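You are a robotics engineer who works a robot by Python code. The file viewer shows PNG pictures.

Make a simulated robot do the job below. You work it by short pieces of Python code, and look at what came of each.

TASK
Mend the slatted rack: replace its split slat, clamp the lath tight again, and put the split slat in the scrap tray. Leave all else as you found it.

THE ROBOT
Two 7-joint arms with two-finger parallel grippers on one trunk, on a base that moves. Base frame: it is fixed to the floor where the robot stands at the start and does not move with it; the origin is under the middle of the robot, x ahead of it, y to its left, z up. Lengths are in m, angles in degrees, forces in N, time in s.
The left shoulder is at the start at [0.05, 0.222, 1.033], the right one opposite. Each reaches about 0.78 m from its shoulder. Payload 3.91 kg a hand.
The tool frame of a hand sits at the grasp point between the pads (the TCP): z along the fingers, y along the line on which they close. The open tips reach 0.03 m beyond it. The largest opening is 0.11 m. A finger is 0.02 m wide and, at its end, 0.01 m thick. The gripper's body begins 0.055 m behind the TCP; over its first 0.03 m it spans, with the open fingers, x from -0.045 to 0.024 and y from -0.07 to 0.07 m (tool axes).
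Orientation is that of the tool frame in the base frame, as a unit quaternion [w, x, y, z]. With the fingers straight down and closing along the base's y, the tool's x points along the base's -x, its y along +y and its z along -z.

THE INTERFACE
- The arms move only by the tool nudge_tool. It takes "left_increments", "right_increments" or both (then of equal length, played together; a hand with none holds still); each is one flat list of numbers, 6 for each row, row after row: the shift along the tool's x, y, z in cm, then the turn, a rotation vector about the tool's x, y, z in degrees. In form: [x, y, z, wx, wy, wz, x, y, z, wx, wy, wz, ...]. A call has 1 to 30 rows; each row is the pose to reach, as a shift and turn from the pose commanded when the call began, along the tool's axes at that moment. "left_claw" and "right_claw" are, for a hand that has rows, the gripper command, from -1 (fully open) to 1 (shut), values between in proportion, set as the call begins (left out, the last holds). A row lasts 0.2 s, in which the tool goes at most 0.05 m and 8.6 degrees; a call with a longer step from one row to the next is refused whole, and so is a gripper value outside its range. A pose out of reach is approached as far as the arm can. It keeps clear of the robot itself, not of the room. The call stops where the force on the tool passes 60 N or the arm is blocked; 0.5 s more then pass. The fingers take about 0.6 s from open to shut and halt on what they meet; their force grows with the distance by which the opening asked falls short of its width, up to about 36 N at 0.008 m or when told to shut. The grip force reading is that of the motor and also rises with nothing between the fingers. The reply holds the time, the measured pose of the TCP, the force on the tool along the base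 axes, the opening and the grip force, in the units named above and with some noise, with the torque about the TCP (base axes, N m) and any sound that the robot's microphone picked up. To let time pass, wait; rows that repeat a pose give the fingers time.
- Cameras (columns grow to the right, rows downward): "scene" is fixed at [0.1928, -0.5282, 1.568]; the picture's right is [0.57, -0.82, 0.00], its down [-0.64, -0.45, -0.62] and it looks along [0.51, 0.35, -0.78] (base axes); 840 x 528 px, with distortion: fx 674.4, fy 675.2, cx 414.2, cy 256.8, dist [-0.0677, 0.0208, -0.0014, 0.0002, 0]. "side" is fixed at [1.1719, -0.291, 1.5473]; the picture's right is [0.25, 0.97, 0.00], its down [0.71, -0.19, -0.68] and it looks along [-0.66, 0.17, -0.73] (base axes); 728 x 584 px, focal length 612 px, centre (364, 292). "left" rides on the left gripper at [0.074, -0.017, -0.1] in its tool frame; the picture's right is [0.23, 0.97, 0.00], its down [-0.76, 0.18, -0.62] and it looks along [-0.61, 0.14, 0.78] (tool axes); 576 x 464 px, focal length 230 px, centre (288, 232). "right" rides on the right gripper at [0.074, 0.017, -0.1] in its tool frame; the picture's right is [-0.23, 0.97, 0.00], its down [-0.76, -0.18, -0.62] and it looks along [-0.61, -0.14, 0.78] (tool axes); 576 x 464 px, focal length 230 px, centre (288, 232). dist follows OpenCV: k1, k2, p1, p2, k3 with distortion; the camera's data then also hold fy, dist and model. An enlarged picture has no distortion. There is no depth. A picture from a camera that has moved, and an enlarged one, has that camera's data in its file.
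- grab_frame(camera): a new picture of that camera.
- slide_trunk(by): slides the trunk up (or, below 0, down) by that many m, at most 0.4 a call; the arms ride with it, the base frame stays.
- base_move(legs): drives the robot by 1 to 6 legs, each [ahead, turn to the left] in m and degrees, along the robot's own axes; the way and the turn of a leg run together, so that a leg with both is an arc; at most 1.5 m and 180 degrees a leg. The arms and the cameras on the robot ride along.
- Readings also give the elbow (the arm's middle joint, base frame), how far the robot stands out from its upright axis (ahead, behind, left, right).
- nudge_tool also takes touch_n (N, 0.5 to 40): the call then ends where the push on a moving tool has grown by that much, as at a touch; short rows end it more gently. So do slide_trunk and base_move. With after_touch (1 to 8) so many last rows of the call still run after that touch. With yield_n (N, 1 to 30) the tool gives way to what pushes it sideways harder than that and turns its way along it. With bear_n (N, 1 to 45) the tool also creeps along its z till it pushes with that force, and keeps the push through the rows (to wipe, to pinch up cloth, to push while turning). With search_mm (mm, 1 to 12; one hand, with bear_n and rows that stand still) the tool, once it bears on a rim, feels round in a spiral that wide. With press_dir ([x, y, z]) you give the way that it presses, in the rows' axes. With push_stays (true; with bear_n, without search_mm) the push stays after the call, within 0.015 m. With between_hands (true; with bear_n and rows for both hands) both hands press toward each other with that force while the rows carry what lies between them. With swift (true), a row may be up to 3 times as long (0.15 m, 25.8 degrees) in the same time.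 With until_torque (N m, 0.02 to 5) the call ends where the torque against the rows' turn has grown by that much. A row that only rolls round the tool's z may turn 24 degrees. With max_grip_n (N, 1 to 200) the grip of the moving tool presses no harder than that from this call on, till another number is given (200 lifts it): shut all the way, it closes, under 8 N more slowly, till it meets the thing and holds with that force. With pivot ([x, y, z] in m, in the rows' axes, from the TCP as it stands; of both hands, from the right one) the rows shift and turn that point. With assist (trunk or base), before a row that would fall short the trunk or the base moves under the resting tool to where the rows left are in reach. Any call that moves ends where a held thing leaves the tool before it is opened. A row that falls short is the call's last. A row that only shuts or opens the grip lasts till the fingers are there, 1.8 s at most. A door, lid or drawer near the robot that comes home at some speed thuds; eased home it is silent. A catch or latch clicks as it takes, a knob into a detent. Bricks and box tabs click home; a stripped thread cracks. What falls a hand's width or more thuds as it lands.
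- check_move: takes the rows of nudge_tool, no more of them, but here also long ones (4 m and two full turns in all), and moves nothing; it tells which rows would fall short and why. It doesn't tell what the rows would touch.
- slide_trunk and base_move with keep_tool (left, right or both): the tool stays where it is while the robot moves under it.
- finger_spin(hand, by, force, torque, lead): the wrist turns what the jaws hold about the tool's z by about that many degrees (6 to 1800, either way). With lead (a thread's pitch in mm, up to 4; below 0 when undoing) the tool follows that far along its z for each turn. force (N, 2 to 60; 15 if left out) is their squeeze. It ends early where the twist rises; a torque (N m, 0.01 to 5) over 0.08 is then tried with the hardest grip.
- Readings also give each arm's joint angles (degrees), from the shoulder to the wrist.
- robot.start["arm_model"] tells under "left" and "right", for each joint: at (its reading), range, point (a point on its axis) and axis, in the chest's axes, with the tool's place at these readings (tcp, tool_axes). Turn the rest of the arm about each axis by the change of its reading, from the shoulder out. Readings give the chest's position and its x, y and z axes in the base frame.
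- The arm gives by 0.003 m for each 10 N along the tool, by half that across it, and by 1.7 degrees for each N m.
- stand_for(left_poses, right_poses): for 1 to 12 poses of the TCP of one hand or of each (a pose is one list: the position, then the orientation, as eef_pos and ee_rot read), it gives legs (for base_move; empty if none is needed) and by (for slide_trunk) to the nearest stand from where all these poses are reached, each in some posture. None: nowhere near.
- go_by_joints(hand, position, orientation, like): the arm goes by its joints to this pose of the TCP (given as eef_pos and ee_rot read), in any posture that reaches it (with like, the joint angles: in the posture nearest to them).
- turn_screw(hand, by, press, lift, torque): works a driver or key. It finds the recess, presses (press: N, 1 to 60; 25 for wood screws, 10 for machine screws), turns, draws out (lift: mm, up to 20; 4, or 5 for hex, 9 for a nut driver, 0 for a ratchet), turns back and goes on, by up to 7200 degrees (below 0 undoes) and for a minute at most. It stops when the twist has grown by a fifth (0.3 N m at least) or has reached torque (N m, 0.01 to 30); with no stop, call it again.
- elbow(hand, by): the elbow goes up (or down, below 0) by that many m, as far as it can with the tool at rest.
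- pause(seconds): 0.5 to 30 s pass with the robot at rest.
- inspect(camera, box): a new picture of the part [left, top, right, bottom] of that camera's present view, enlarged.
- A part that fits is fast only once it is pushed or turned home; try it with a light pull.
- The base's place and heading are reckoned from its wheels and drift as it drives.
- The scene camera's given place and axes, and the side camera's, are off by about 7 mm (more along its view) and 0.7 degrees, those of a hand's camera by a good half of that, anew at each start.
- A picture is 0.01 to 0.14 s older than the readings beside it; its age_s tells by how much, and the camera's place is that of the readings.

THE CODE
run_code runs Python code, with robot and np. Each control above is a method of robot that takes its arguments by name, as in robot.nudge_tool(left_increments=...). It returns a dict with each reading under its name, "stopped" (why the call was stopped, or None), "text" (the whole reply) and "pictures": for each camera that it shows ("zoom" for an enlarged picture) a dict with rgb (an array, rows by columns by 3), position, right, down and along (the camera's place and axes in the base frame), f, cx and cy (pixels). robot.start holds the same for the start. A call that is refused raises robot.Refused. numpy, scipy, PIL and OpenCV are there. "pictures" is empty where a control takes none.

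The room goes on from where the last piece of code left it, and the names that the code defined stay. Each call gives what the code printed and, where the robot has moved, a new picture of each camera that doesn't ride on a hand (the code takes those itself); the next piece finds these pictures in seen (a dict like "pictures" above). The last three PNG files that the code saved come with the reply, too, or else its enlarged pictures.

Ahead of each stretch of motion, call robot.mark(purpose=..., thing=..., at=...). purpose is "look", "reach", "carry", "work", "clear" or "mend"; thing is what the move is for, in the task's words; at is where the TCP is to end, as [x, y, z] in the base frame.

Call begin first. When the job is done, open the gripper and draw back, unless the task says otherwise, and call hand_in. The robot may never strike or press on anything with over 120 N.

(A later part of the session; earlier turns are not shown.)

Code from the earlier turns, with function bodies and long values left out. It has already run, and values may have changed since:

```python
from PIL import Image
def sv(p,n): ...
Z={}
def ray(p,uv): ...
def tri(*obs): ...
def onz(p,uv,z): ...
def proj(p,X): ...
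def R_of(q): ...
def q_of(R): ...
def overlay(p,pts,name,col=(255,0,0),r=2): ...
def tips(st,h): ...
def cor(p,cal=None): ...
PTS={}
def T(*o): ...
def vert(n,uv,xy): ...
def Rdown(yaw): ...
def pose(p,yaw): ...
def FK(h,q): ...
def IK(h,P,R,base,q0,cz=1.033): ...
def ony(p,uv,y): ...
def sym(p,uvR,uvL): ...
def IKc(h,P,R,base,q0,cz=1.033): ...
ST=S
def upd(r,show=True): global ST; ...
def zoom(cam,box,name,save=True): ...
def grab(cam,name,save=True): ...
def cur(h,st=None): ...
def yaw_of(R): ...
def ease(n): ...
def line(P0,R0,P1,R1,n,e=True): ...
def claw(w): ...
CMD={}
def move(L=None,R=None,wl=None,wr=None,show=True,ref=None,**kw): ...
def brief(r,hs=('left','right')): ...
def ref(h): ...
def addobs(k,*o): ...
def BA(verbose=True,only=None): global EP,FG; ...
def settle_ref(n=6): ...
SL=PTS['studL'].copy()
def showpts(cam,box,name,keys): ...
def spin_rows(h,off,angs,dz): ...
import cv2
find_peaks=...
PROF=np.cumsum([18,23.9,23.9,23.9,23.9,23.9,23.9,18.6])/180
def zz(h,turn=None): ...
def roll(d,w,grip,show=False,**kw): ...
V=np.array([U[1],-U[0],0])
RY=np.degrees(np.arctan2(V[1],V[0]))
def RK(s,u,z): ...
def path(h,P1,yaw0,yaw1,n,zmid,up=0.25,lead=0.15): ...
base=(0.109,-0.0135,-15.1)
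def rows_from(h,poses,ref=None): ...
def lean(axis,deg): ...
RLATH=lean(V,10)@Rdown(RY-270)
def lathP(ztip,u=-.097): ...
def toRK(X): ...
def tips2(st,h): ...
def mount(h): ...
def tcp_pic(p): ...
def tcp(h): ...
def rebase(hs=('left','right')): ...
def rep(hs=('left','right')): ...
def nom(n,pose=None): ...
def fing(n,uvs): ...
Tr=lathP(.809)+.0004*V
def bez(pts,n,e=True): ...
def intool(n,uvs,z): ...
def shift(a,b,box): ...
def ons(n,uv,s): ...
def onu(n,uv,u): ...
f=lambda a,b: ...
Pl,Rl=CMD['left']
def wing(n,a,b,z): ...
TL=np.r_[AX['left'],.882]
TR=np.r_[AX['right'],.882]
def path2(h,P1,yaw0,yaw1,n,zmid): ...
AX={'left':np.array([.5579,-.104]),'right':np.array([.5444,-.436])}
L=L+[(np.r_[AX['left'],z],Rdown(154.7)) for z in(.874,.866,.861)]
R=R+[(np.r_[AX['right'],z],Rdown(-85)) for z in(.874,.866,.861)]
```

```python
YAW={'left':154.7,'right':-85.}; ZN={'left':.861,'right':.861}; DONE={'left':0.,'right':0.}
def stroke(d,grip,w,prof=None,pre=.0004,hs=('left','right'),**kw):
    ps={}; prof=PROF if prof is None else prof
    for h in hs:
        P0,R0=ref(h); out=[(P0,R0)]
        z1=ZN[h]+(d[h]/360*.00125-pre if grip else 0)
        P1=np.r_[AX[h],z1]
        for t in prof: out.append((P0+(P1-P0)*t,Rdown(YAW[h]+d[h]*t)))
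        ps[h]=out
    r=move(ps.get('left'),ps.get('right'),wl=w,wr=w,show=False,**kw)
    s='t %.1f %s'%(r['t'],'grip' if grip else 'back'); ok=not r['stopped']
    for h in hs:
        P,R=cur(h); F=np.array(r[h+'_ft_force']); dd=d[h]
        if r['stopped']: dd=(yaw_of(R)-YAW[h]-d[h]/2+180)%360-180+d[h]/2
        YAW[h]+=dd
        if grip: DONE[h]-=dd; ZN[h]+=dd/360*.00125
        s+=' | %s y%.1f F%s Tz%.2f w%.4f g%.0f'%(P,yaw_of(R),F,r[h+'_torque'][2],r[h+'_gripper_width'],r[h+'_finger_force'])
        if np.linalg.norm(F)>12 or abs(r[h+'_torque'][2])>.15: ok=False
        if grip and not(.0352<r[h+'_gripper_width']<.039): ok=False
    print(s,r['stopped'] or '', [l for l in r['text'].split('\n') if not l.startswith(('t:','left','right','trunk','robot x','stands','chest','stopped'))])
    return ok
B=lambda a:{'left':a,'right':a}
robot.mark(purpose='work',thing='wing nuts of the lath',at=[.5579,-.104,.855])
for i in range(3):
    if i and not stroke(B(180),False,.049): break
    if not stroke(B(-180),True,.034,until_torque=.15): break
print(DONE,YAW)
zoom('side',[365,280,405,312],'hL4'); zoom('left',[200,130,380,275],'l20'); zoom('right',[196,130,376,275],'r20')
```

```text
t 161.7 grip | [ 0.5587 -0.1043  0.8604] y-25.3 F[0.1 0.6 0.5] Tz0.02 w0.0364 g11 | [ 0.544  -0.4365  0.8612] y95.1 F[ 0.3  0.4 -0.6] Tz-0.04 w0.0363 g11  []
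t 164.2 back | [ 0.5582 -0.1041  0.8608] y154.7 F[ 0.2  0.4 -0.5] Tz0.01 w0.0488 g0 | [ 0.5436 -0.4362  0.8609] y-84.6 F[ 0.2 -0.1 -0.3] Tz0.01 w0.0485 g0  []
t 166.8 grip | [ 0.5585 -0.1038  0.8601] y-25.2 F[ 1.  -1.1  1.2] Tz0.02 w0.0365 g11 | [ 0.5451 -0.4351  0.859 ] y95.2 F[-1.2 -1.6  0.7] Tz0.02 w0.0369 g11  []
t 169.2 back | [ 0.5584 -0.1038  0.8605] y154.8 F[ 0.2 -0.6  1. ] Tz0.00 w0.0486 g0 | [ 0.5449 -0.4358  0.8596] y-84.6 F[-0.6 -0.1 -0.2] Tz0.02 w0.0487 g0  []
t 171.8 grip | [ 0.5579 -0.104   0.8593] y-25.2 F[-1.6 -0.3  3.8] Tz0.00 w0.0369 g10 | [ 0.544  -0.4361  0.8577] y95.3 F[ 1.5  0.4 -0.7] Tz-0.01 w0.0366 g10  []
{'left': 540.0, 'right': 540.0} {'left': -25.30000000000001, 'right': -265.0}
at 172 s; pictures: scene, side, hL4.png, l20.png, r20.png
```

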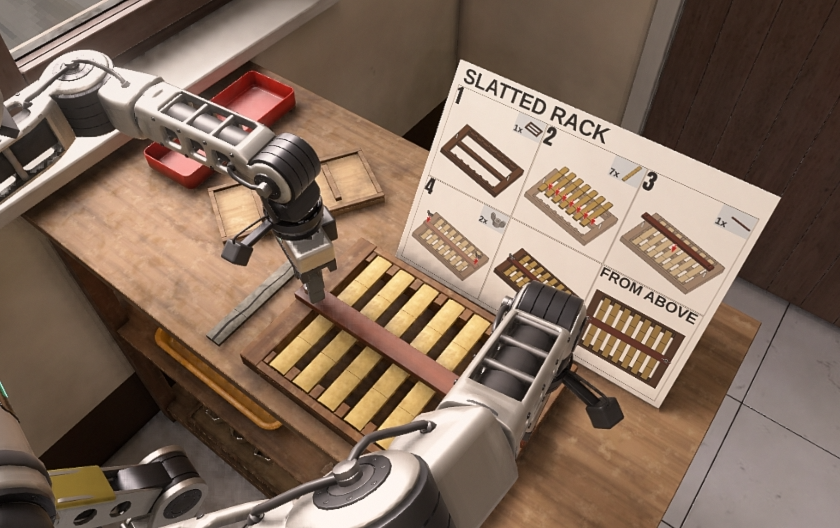

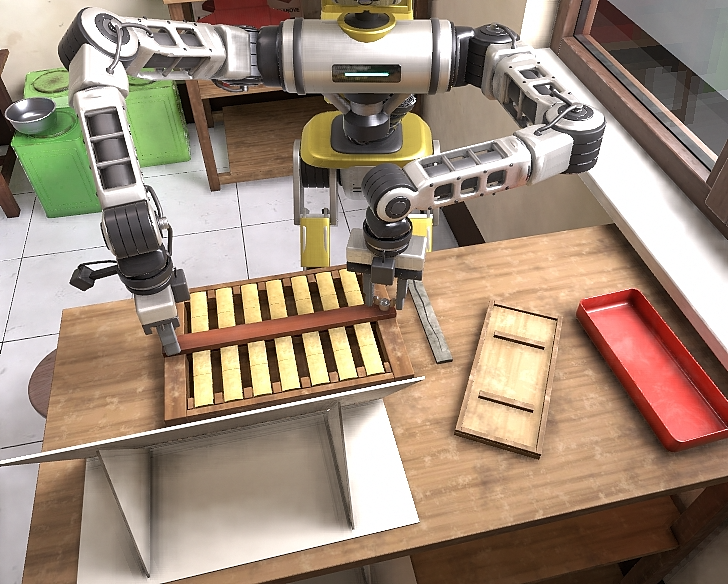

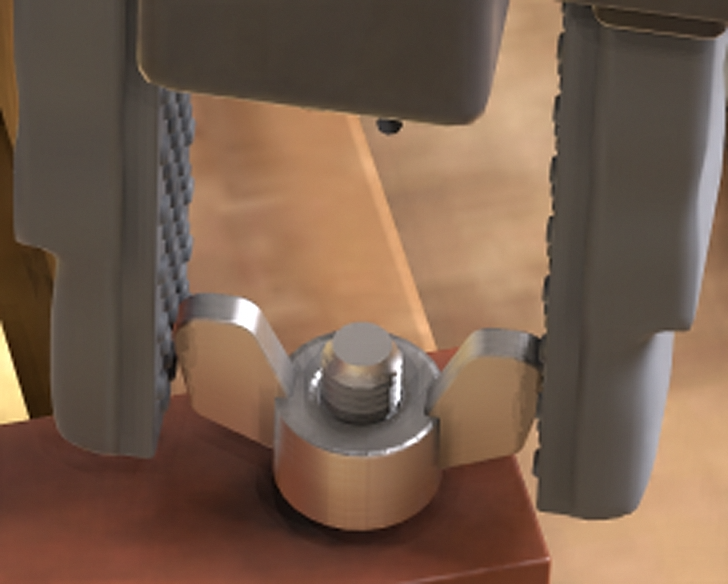

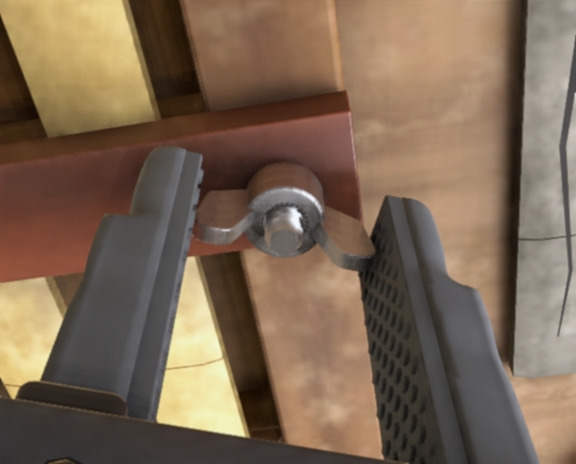

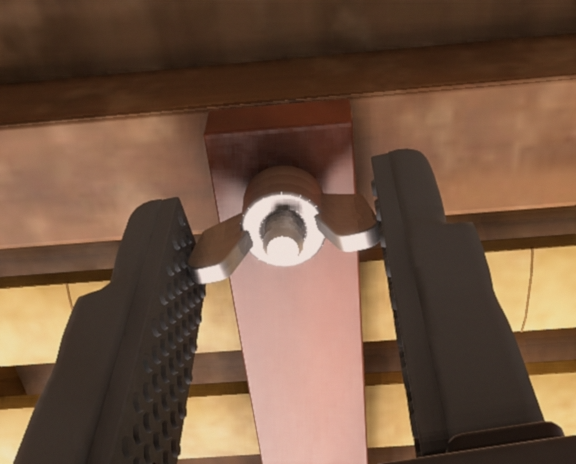

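```python
for i in range(5):
    if not stroke(B(180),False,.049): break
    if not stroke(B(-180),True,.034,pre=.0001,until_torque=.15): break
print(DONE,YAW)
zoom('side',[370,290,400,314],'hL5',False)
Image.fromarray(np.hstack([Z['hL0']['rgb'],Z['hL5']['rgb']])).save('a.png')
zoom('left',[200,130,380,275],'l20'); zoom('right',[246,170,326,234],'r20')
```

```text
t 174.2 back | [ 0.5581 -0.1043  0.8611] y154.8 F[ 0.5  0.5 -0.7] Tz0.00 w0.0485 g0 | [ 0.5438 -0.4354  0.8574] y-84.5 F[0.6 0.7 0.2] Tz-0.01 w0.0485 g0  []
t 176.8 grip | [ 0.5586 -0.1039  0.8607] y-25.2 F[-0.2  0.1  3. ] Tz0.05 w0.0364 g11 | [ 0.5447 -0.4349  0.8575] y95.3 F[-0.6  3.1  0.9] Tz0.03 w0.0367 g11  []
t 179.5 back | [ 0.5579 -0.1026  0.8596] y154.8 F[ 0.1 -1.   0.3] Tz0.01 w0.0489 g0 | [ 0.5445 -0.4362  0.8585] y-84.9 F[ 0.6 -0.1 -0.2] Tz-0.06 w0.0485 g0  []
t 181.8 grip | [ 0.5574 -0.1049  0.8588] y-25.3 F[1.  0.  1.1] Tz0.02 w0.0367 g11 | [ 0.5451 -0.435   0.8582] y95.3 F[-2.1  2.2  0.6] Tz0.01 w0.0368 g10  []
t 184.2 back | [ 0.5584 -0.1036  0.8594] y154.9 F[ 0.5 -0.1  1.1] Tz0.02 w0.0484 g0 | [ 0.5449 -0.436   0.8579] y-84.6 F[ 0.2 -0.2  0.2] Tz-0.03 w0.0486 g0  []
t 186.7 grip | [ 0.5566 -0.1035  0.8593] y-25.1 F[-0.3 -0.5 -0.6] Tz0.03 w0.0367 g11 | [ 0.5451 -0.4353  0.8567] y95.4 F[ 0.4  0.2 -0.2] Tz0.04 w0.0366 g11  []
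t 189.2 back | [ 0.5564 -0.1033  0.8593] y154.8 F[-0.1  0.9  0.3] Tz-0.02 w0.0487 g0 | [ 0.544  -0.4361  0.8574] y-84.4 F[ 0.5  0.7 -0.5] Tz-0.01 w0.0487 g0  []
t 191.8 grip | [ 0.5581 -0.1041  0.8577] y-25.2 F[-1.8 -1.   0.7] Tz0.05 w0.0365 g11 | [ 0.5449 -0.4351  0.8556] y95.4 F[0.3 0.8 0.4] Tz0.06 w0.0367 g11  []
t 194.4 back | [ 0.5568 -0.1037  0.8584] y154.8 F[-0.2  0.3  0.1] Tz-0.02 w0.0486 g0 | [ 0.5467 -0.4367  0.8562] y-84.6 F[-0.4  0.7  0.2] Tz-0.01 w0.0487 g0  []
t 196.8 grip | [ 0.5576 -0.1039  0.8561] y-25.1 F[0.  0.9 1.5] Tz0.12 w0.0368 g11 | [ 0.5463 -0.4341  0.8556] y95.5 F[ 0.8 -0.4  0.4] Tz0.11 w0.0365 g11  []
{'left': 1440.0, 'right': 1440.0} {'left': -25.30000000000001, 'right': -265.0}
at 197 s; pictures: scene, side, a.png, l20.png, r20.png
```

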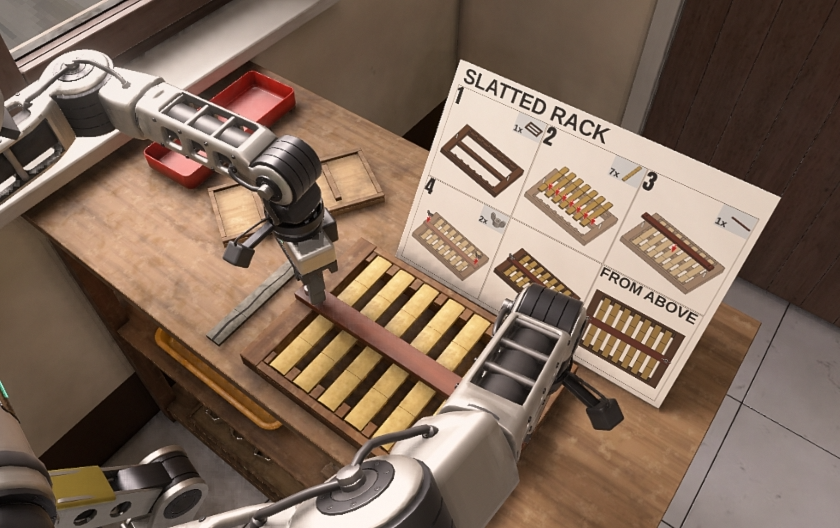

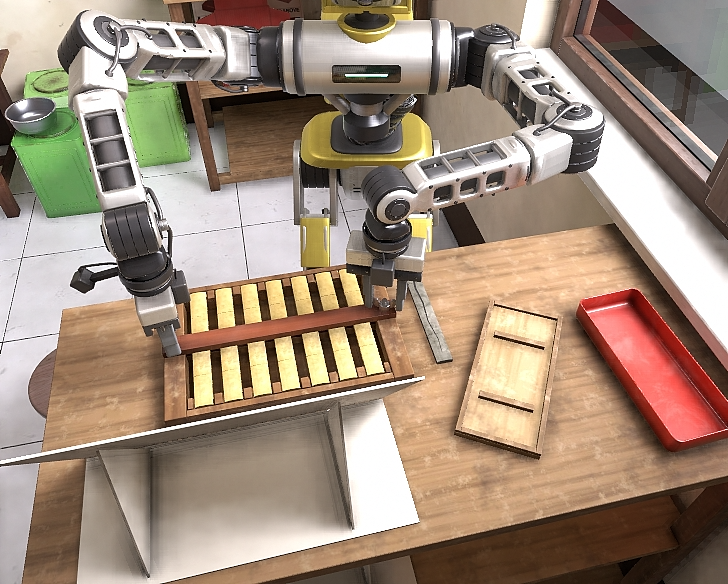

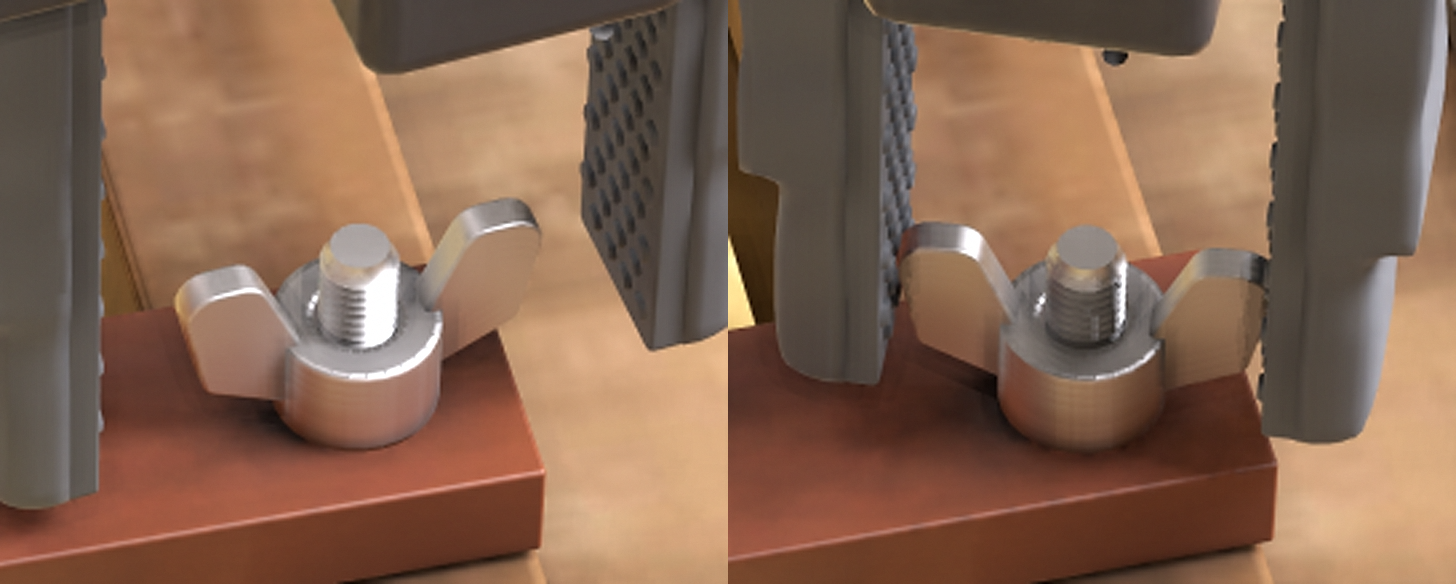

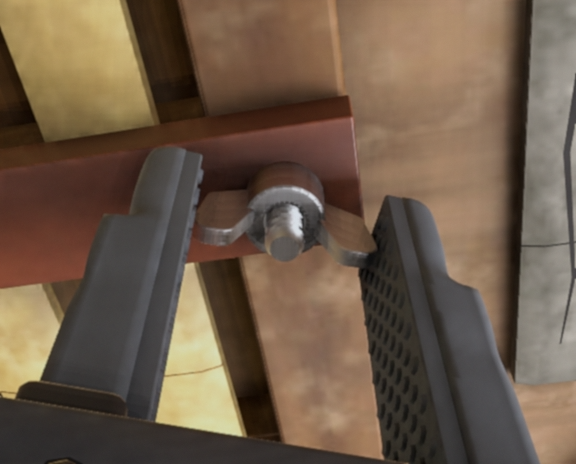

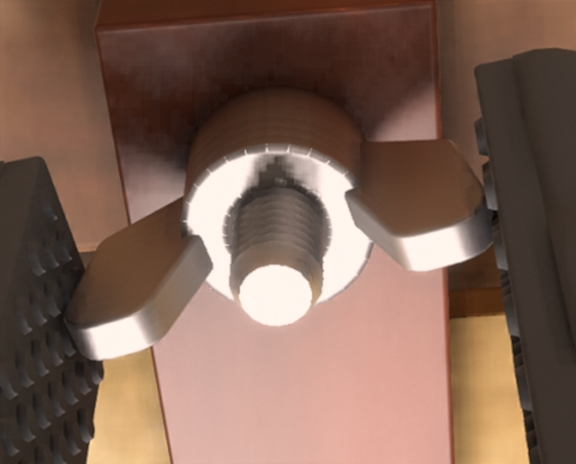

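```python
ok=stroke(B(-36),True,0,prof=np.arange(1,13)/12,pre=0,until_torque=.3)
print(DONE,YAW); brief(ST)
zoom('side',[370,290,400,314],'hL6'); zoom('left',[200,130,380,275],'l21'); zoom('right',[196,130,376,275],'r21')
```

```text
t 200.2 grip | [ 0.5577 -0.1042  0.856 ] y-60.8 F[ 0.3 -0.4  0.2] Tz0.14 w0.0364 g34 | [ 0.5447 -0.4357  0.855 ] y59.7 F[-1.3  3.4 -0.4] Tz0.14 w0.0360 g34  []
{'left': 1476.0, 'right': 1476.0} {'left': -61.30000000000001, 'right': -301.0}
t 200.2 stopped None ["left joints allow a turn about the tool's z of: [10.0, -330.0]", "right joints allow a turn about the tool's z of: [40.0, -300.0]"] chest [0.1091, -0.0143, 1.0357]
  left [ 0.5577 -0.1042  0.856 ] yaw -60.8 z [-0.001 -0.002] F [0.3, -0.4, 0.2] T [0.0, 0.02, 0.14] w 0.0364 g 34.3 q [94, 18, -93, 88, -86, 88, -156]
  right [ 0.5447 -0.4357  0.855 ] yaw 59.7 z [ 0.001 -0.009] F [-1.3, 3.4, -0.4] T [0.04, -0.11, 0.14] w 0.036 g 33.6 q [-59, 147, 35, 76, -53, 65, 127]
at 200 s; pictures: scene, side, hL6.png, l21.png, r21.png
```

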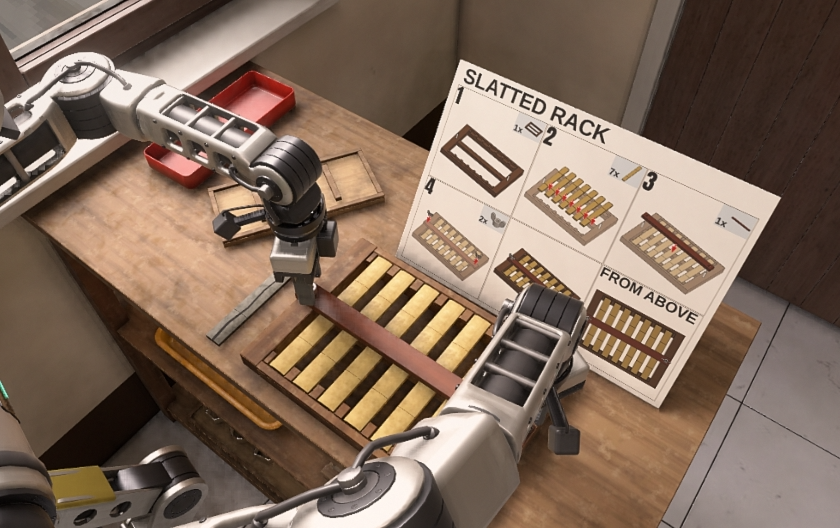

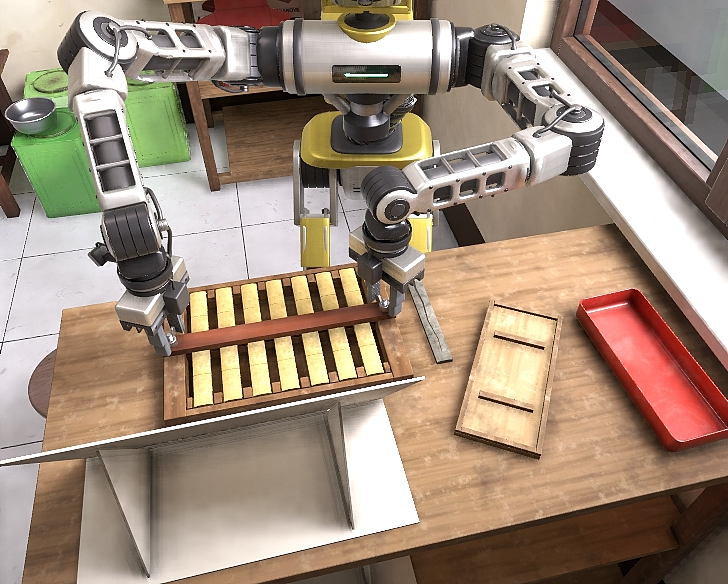

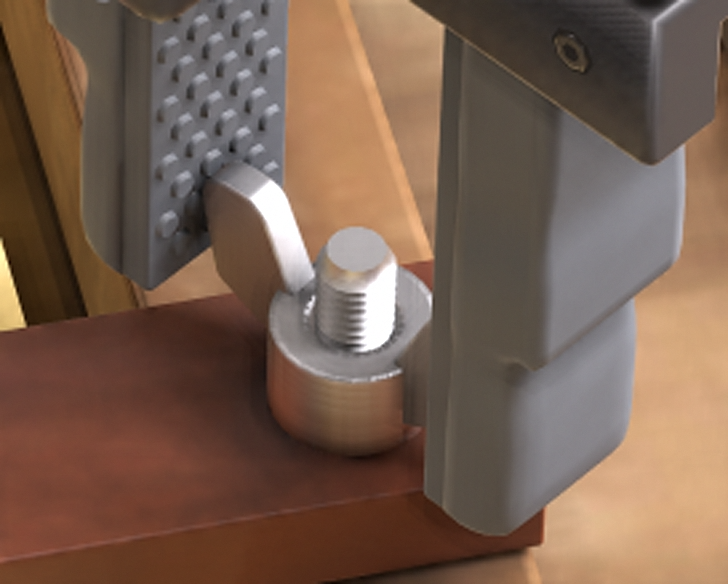

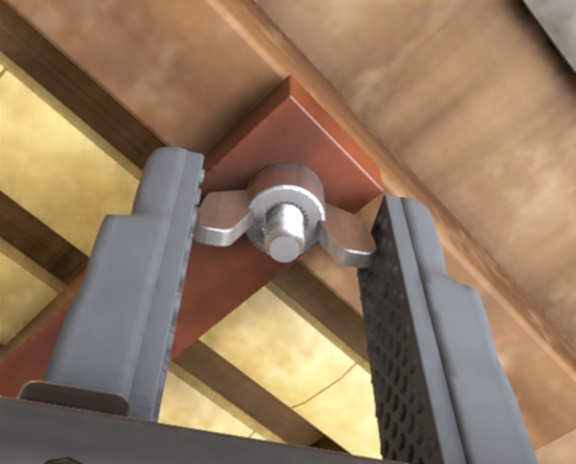

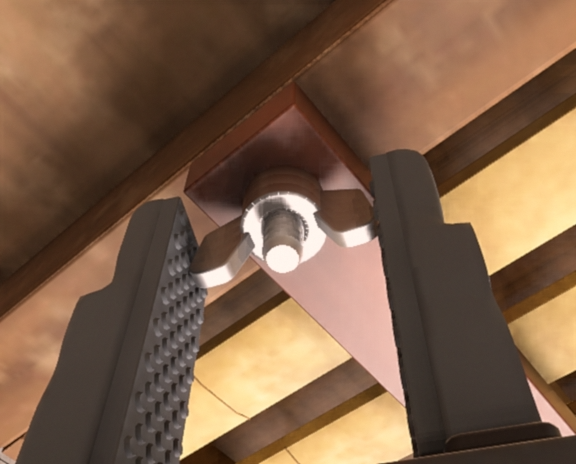

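```python
zoom('side',[158,322,188,346],'hR6',False)
def prof(n,x,y0,y1,w=10):
    g=cv2.GaussianBlur(Z[n]['rgb'].astype(float),(0,0),1.2); col=g[y0:y1,x-w:x+w].mean(1); d=np.linalg.norm(np.diff(col,axis=0),axis=1)
    pk,_=find_peaks(d,height=2.5); out=[]
    for k in pk:
        a,b,c=d[k-1:k+2]; out.append((round(y0+k+.5*(a-c)/(a-2*b+c),1),int(b)))
    return [(float(a),b) for a,b in out]
print('L0',prof('hL0',358,215,470)); print('L5',prof('hL5',357,215,470)); print('L6',prof('hL6',355,215,470))
print(proj(cor(Z['hL6']),SL)-proj(cor(Z['hL6']),SL+[0,0,.001]))
a=np.hstack([Z['hL0']['rgb'][205:475,240:480],Z['hL6']['rgb'][205:475,240:480]]); b=np.hstack([Z['hR0']['rgb'][265:535,210:450],Z['hR6']['rgb'][265:535,210:450]])
Image.fromarray(np.vstack([a,b])).resize((960,1080),Image.LANCZOS).save('a.png')
```

```text
L0 [(223.0, 20), (266.1, 7), (272.8, 4), (283.4, 10), (289.0, 28), (293.2, 15), (297.3, 18), (301.5, 20), (305.7, 23), (309.7, 20), (313.7, 27), (317.9, 24), (322.5, 12), (326.8, 14), (330.8, 15), (335.4, 17), (340.0, 26), (343.4, 15), (347.2, 18), (352.1, 13), (372.3, 36), (379.9, 36), (438.4, 5), (446.3, 13), (451.1, 13)]
L5 [(224.7, 10), (268.4, 10), (279.0, 4), (290.4, 18), (298.7, 4), (304.1, 2), (333.7, 4), (340.6, 9), (348.5, 10), (355.7, 4), (363.1, 2), (374.6, 19), (378.3, 9), (383.6, 6), (439.8, 5), (447.3, 6), (456.4, 2), (461.7, 3)]
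L6 [(226.0, 21), (270.1, 8), (275.2, 4), (286.2, 8), (292.1, 49), (296.3, 26), (300.5, 25), (304.7, 20), (308.6, 22), (313.1, 25), (317.9, 18), (321.8, 17), (326.0, 17), (330.6, 25), (334.9, 33), (338.7, 27), (342.9, 41), (346.6, 26), (351.0, 24), (355.3, 12), (371.1, 2), (377.0, 14), (381.3, 17), (395.2, 3), (414.3, 2), (442.6, 5), (454.5, 7), (459.2, 5)]
[-0.2284  6.83  ]
at 200 s; pictures: a.png
```

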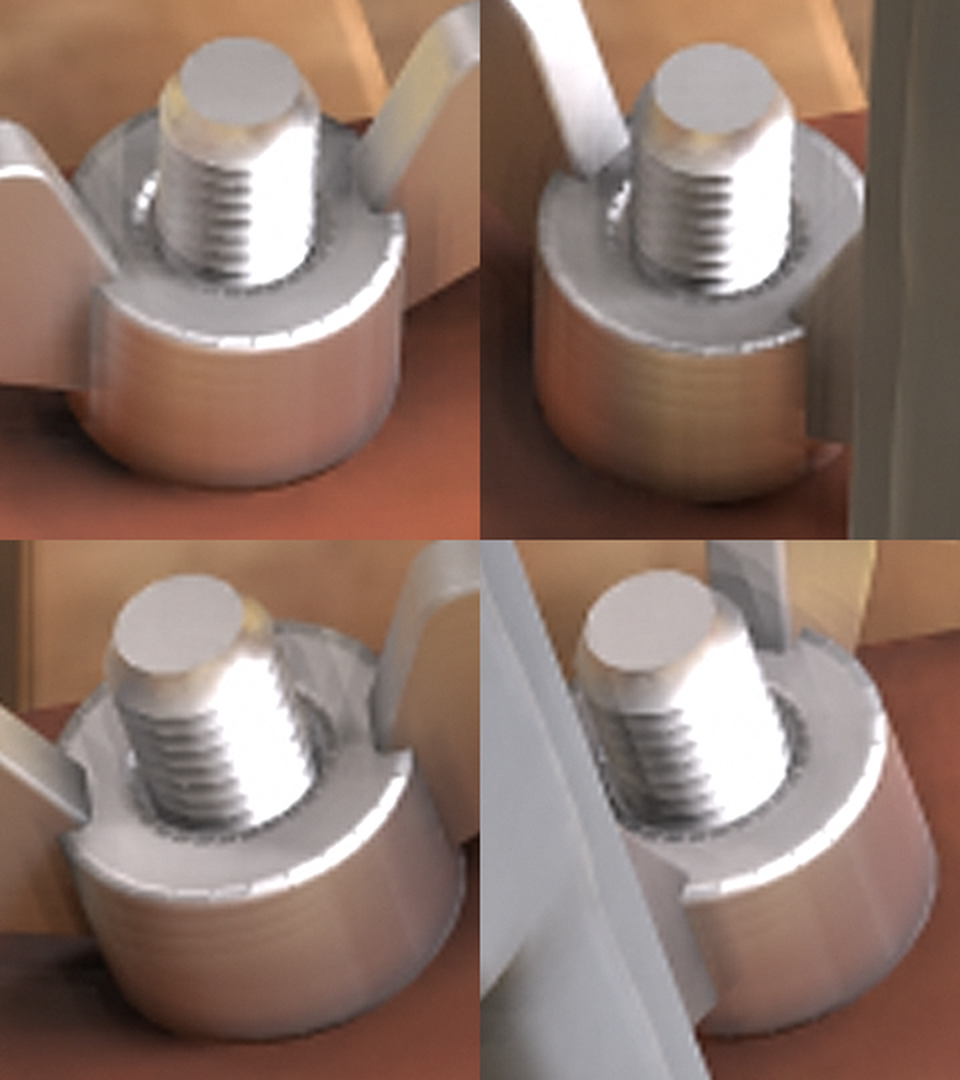

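```python
stroke(B(180),False,.049)
ok=stroke(B(-120),True,0,prof=np.arange(1,16)/15,pre=0,until_torque=.22)
print(DONE,YAW); brief(ST)
zoom('side',[370,290,400,314],'hL7'); zoom('left',[200,130,380,275],'l22'); zoom('right',[196,130,376,275],'r22')
```

```text
t 202.8 back | [ 0.5574 -0.104   0.8556] y118.8 F[-0.1 -0.3  0.2] Tz0.01 w0.0493 g0 | [ 0.5437 -0.4362  0.8559] y-120.8 F[-0.1 -0.5  0.2] Tz0.00 w0.0488 g0  []
t 204.7 grip | [ 0.5578 -0.1038  0.8557] y98.6 F[ 0.1  0.9 -0.8] Tz-0.15 w0.0362 g36 | [ 0.5435 -0.436   0.8558] y-141.1 F[-0.2  0.   0.2] Tz-0.15 w0.0361 g36 stopped in row 4 (left hand): the torque grew by the amount asked; the commanded pose is now the measured one []
{'left': 1496.1016253409007, 'right': 1496.0986412548812} {'left': 98.59837465909925, 'right': -141.0986412548811}
t 204.7 stopped stopped in row 4 (left hand): the torque grew by the amount asked; the commanded pose is now the measured one ["left joints allow a turn about the tool's z of: [170.0, -170.0]", "right joints allow a turn about the tool's z of: [200.0, -140.0]", 'stopped in row 4 (left hand): the torque grew by the amount asked; the commanded pose is now the measured one'] chest [0.1095, -0.0145, 1.0406]
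  left [ 0.5578 -0.1038  0.8557] yaw 98.6 z [-0.004 -0.002] F [0.1, 0.9, -0.8] T [0.0, 0.03, -0.15] w 0.0362 g 36.3 q [96, 18, -96, 88, -84, 86, 3]
  right [ 0.5435 -0.436   0.8558] yaw -141.1 z [ 0.    -0.013] F [-0.2, 0.0, 0.2] T [-0.02, 0.02, -0.15] w 0.0361 g 35.5 q [-66, 141, 50, 77, -66, 72, -27]
at 205 s; pictures: scene, side, hL7.png, l22.png, r22.png
```

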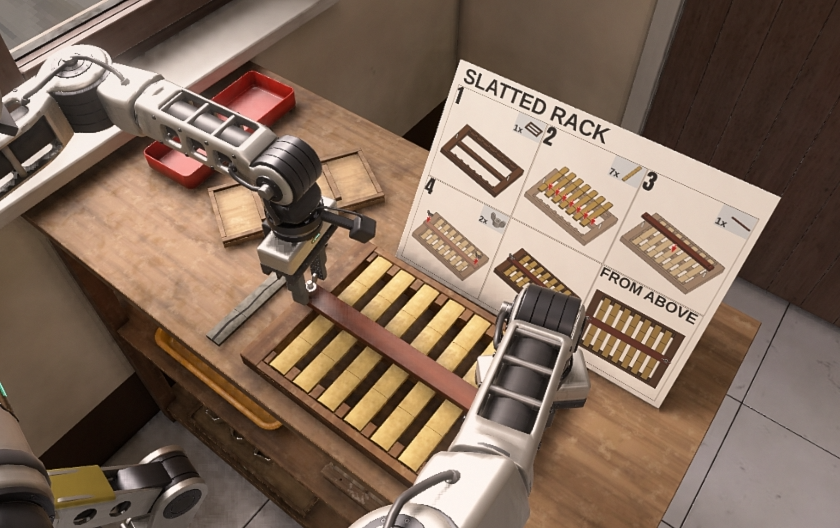

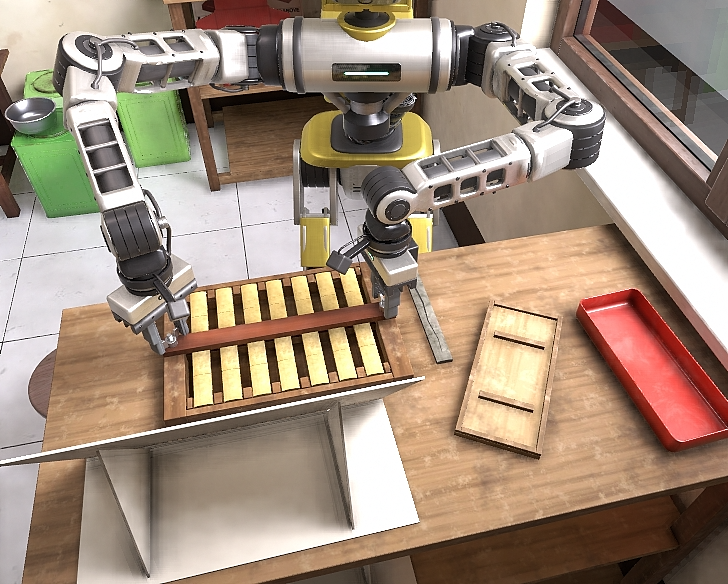

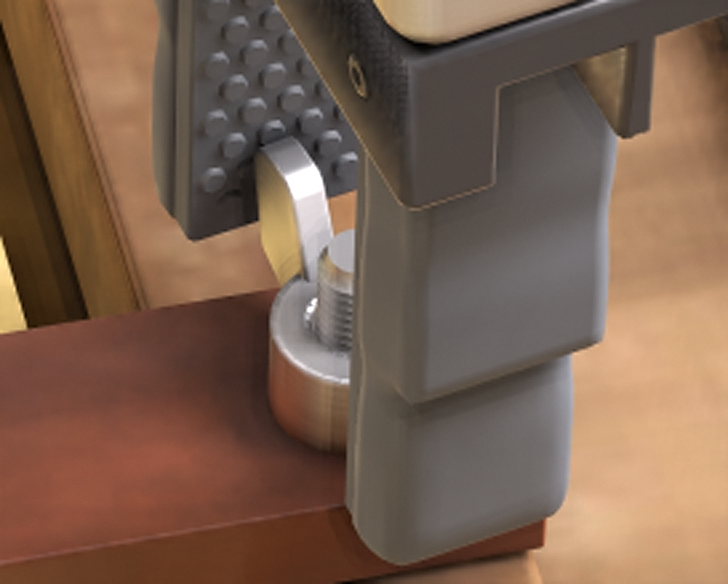

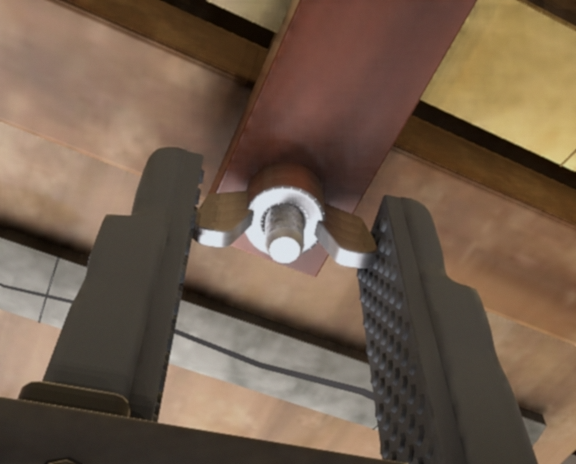

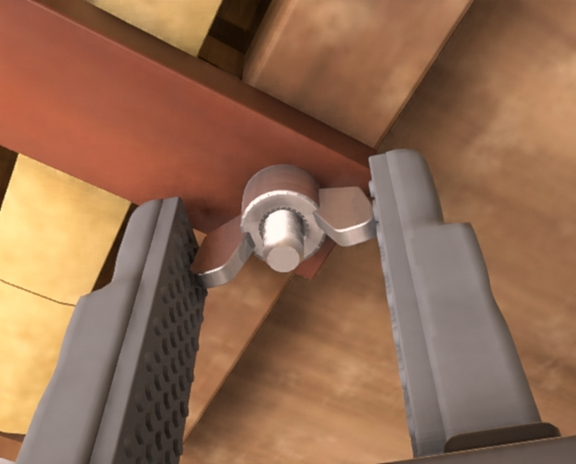

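```python
for h in('left','right'):
    P,R=cur(h); AX[h]=P[:2].copy(); ZN[h]=P[2]; CMD[h]=(P,Rdown(YAW[h]))
ps={h:[(CMD[h][0],Rdown(YAW[h]-a)) for a in(2.5,5,7.5,10,10)] for h in CMD}
r=move(ps['left'],ps['right'])
for h in YAW: YAW[h]-=10; DONE[h]+=10
print(YAW)
zoom('left',[200,130,380,275],'l22'); zoom('right',[196,130,376,275],'r22')
```

```text
t 205.7 stopped None ["left joints allow a turn about the tool's z of: [160.0, -180.0]", "right joints allow a turn about the tool's z of: [190.0, -150.0]"] chest [0.1095, -0.0145, 1.0406]
  left [ 0.5579 -0.1038  0.8556] yaw 89.7 z [-0.001 -0.001] F [-0.2, 0.0, 0.1] T [-0.04, 0.02, 0.23] w 0.0362 g 35.8 q [95, 18, -96, 88, -85, 86, -6]
  right [ 0.5436 -0.4359  0.8557] yaw -150.0 z [-0.001 -0.013] F [0.5, 0.1, 0.0] T [0.0, 0.03, 0.28] w 0.0361 g 35.3 q [-65, 141, 49, 76, -65, 72, -19]
{'left': 88.59837465909925, 'right': -151.0986412548811}
at 206 s; pictures: scene, side, l22.png, r22.png
```

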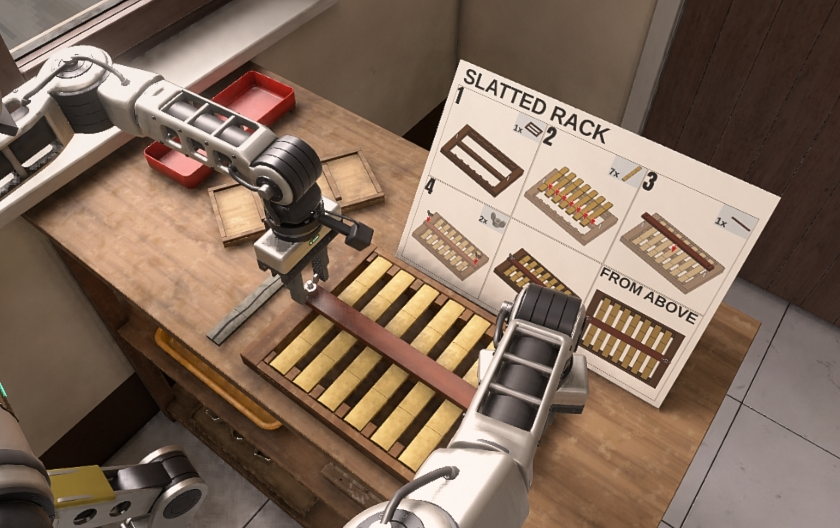

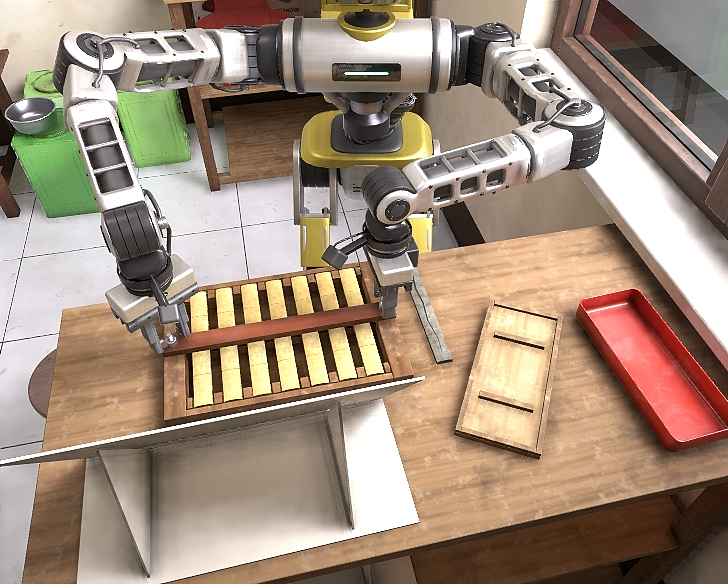

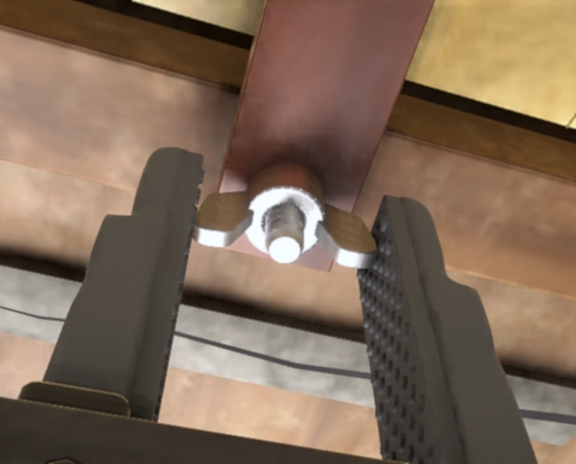

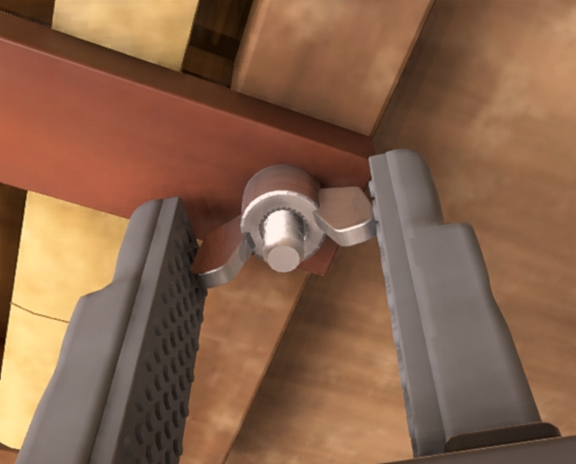

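```python
zoom('scene',[120,40,330,200],'cT2'); zoom('side',[560,250,728,460],'sT2')
```

```text
at 206 s; pictures: cT2.png, sT2.png
```

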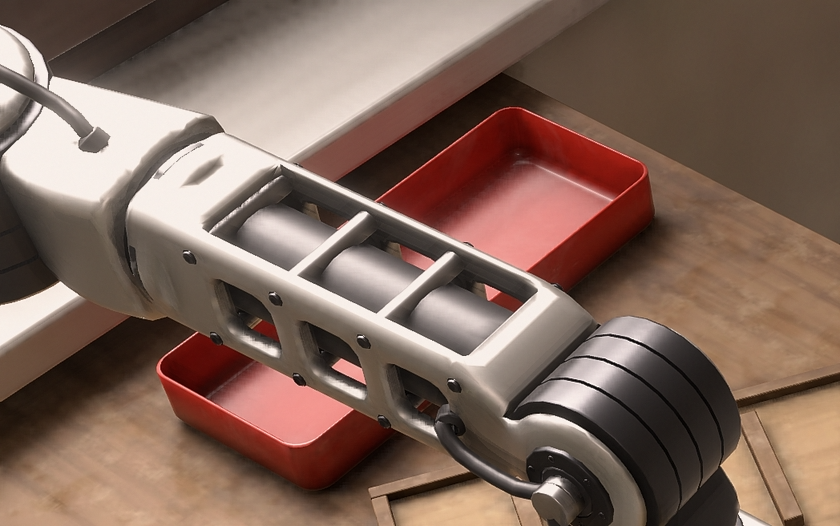

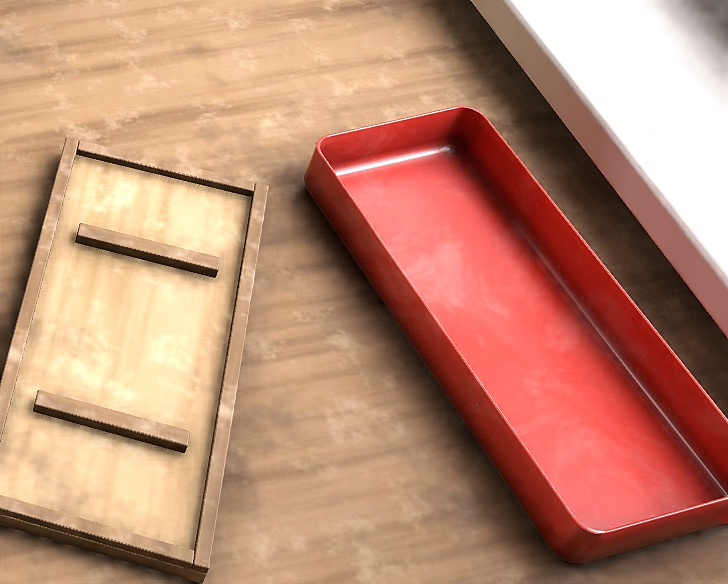

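```python
def line3(a,b):
    # each: (pic, uv1, uv2) -> line of two planes
    ns=[];ds=[]
    for n,p1,p2 in(a,b):
        o,d1=ray(cor(Z[n]),p1); _,d2=ray(cor(Z[n]),p2); m=np.cross(d1,d2); m/=np.linalg.norm(m); ns.append(m); ds.append(m@o)
    return [np.linalg.solve(np.array(ns+[[1,0,0]]),ds+[x]) for x in(.6,.75,.88)]
print('rim -y',line3(('sT2',(330,172),(565,508)),('cT2',(322,436),(635,183))))
print('rim +y',line3(('sT2',(490,123),(725,420)),('cT2',(175,348),(495,113))))
print('sill top',line3(('sT2',(507,0),(728,272)),('cT2',(0,352),(545,0))))
print('sill bottom',line3(('sT2',(470,0),(728,338)),('cT2',(0,402),(608,0))))
z=.814
print([onz(cor(Z['sT2']),uv,z) for uv in[(340,133),(450,108),(615,529),(720,500)]],[onz(cor(Z['cT2']),uv,z) for uv in[(170,381),(285,443),(530,112),(635,161)]])
print('split',onz(cor(Z['s12']),(80,279),.786),onz(cor(Z['s12']),(141,269),.786))
```

```text
rim -y [array([0.6   , 0.1985, 0.8191]), array([0.75  , 0.2028, 0.8174]), array([0.88  , 0.2065, 0.816 ])]
rim +y [array([0.6   , 0.3089, 0.8178]), array([0.75  , 0.3115, 0.8168]), array([0.88  , 0.3137, 0.816 ])]
sill top [array([0.6   , 0.3676, 0.8274]), array([0.75  , 0.3751, 0.8162]), array([0.88  , 0.3817, 0.8065])]
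sill bottom [array([0.6   , 0.363 , 0.8058]), array([0.75  , 0.3597, 0.8035]), array([0.88  , 0.3568, 0.8015])]
[array([0.6174, 0.2233, 0.814 ]), array([0.6159, 0.2962, 0.814 ]), array([0.8843, 0.2244, 0.814 ]), array([0.8835, 0.2833, 0.814 ])] [array([0.6145, 0.2965, 0.814 ]), array([0.6166, 0.2153, 0.814 ]), array([0.8818, 0.3001, 0.814 ]), array([0.882 , 0.2211, 0.814 ])]
split [ 0.6571 -0.0483  0.786 ] [ 0.6587 -0.0232  0.786 ]
at 206 s; pictures: none, as the robot has not moved
```

```python
print('sill bottom',line3(('sT2',(470,0),(728,338)),('l1C',(408,462),(576,301))))
print('sill top',line3(('sT2',(507,0),(728,272)),('l1C',(472,462),(576,369))))
print('rim +y',line3(('sT2',(490,123),(725,420)),('l1C',(424,418),(576,213))))
TRAY=np.array([.75,.254,0]); TY=0.8
PL=TRAY-.036*np.array([np.cos(np.radians(TY)),np.sin(np.radians(TY)),0])+[0,0,.815]
print(IKc('left',PL,Rdown(TY),base,np.array([90,41,-90,81,-90,90,-158.]),1.04))
P0=CMD['left'][0]
HV=np.array([.511,-.029,.835])
sm=lambda x:(lambda y:3*y*y-2*y**3)(np.clip(x,0,1))
L=[CMD['left']]
for k in range(1,14):
    t=k/13; P=P0+(HV-P0)*sm((t-.2)/.65); P[2]=P0[2]+(.88-P0[2])*sm(t/.3)+(HV[2]-.88)*sm((t-.62)/.38)
    L.append((P,Rdown(YAW['left']+(RY-YAW['left'])*np.clip(k/11.5,0,1))))
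print(np.array([np.r_[p,yaw_of(m)] for p,m in L]).round(3))
Pr=CMD['right'][0]; PARK=np.array([.47,-.47,.97])
R=[CMD['right']]+[(P,CMD['right'][1]) for P in bez([Pr,Pr+[0,0,.09],PARK],13)]
print(robot.check_move(left_increments=rows_from('left',L+[(np.array([.511,-.029,.811]),Rdown(RY)),(np.array([.511,-.029,.88]),Rdown(RY)),(PL+[0,0,.07],Rdown(TY)),(PL,Rdown(TY))],CMD['left']),right_increments=rows_from('right',R+R[-1:]*4,CMD['right']))['text'])
```

```text
sill bottom [array([0.6   , 0.3507, 0.8201]), array([0.75  , 0.3503, 0.8144]), array([0.88  , 0.3499, 0.8095])]
sill top [array([0.6   , 0.3484, 0.8487]), array([0.75  , 0.3491, 0.845 ]), array([0.88  , 0.3498, 0.8418])]
rim +y [array([0.6   , 0.3446, 0.7749]), array([0.75  , 0.3252, 0.8003]), array([0.88  , 0.3084, 0.8224])]
(array([  86.,   57.,  -91.,   69.,  -90.,   85., -151.]), array([0.45, 0.37, 1.03]), np.float64(0.0))
[[ 0.558 -0.104  0.856 88.598]
 [ 0.558 -0.104  0.86  80.693]
 [ 0.558 -0.104  0.868 72.788]
 [ 0.557 -0.103  0.877 64.883]
 [ 0.554 -0.098  0.88  56.978]
 [ 0.549 -0.089  0.88  49.073]
 [ 0.541 -0.077  0.88  41.168]
 [ 0.533 -0.064  0.88  33.263]
 [ 0.525 -0.051  0.88  25.358]
 [ 0.518 -0.04   0.876 17.453]
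 [ 0.513 -0.032  0.865  9.548]
 [ 0.511 -0.029  0.851  1.643]
 [ 0.511 -0.029  0.84  -2.309]
 [ 0.511 -0.029  0.835 -2.309]]
every row is in reach
at 206 s; pictures: scene, side
```

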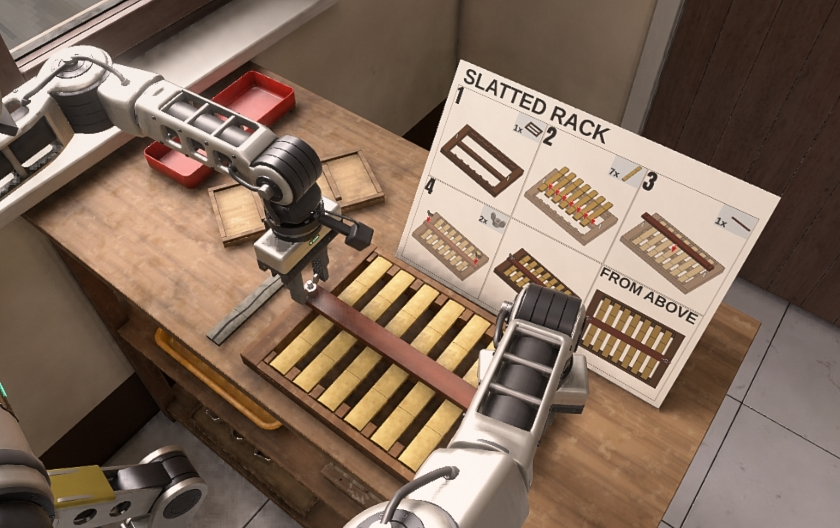

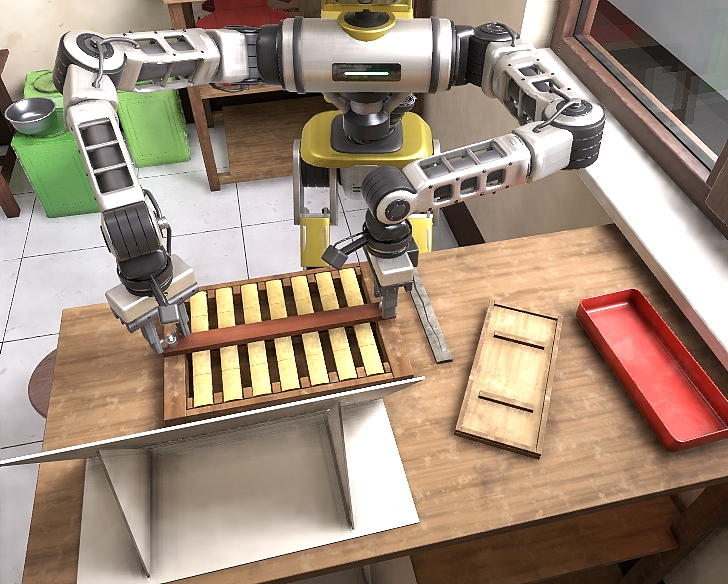

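```python
sd=cor(Z['side0']); print('sill back edge',[onz(sd,uv,.845) for uv in[(560,72),(640,160),(715,228)]])
robot.mark(purpose='reach',thing='split slat',at=[.511,-.029,.811])
r=move(L,R,wl=.048,wr=.11)
zoom('left',[150,0,430,290],'l23'); zoom('side',[140,250,480,430],'s23')
```

```text
sill back edge [array([-0.0256,  0.4904,  0.845 ]), array([0.3361, 0.4791, 0.845 ]), array([0.5484, 0.4948, 0.845 ])]
t 209.3 stopped None ["left joints allow a turn about the tool's z of: [80.0, -260.0]", "right joints allow a turn about the tool's z of: [200.0, -150.0]"] chest [0.1084, -0.0141, 1.041]
  left [ 0.5113 -0.0291  0.8353] yaw -1.9 z [-0.006 -0.002] F [-0.1, 0.2, 0.1] T [0.02, -0.02, 0.0] w 0.0482 g 0.0 q [91, 33, -94, 110, -90, 86, -89]
  right [ 0.4711 -0.4681  0.9705] yaw -150.5 z [-0.005 -0.014] F [0.3, -0.6, 1.0] T [-0.01, -0.03, 0.0] w 0.1101 g 0.0 q [-46, 128, 48, 88, -65, 87, -20]
at 209 s; pictures: scene, side, l23.png, s23.png
```

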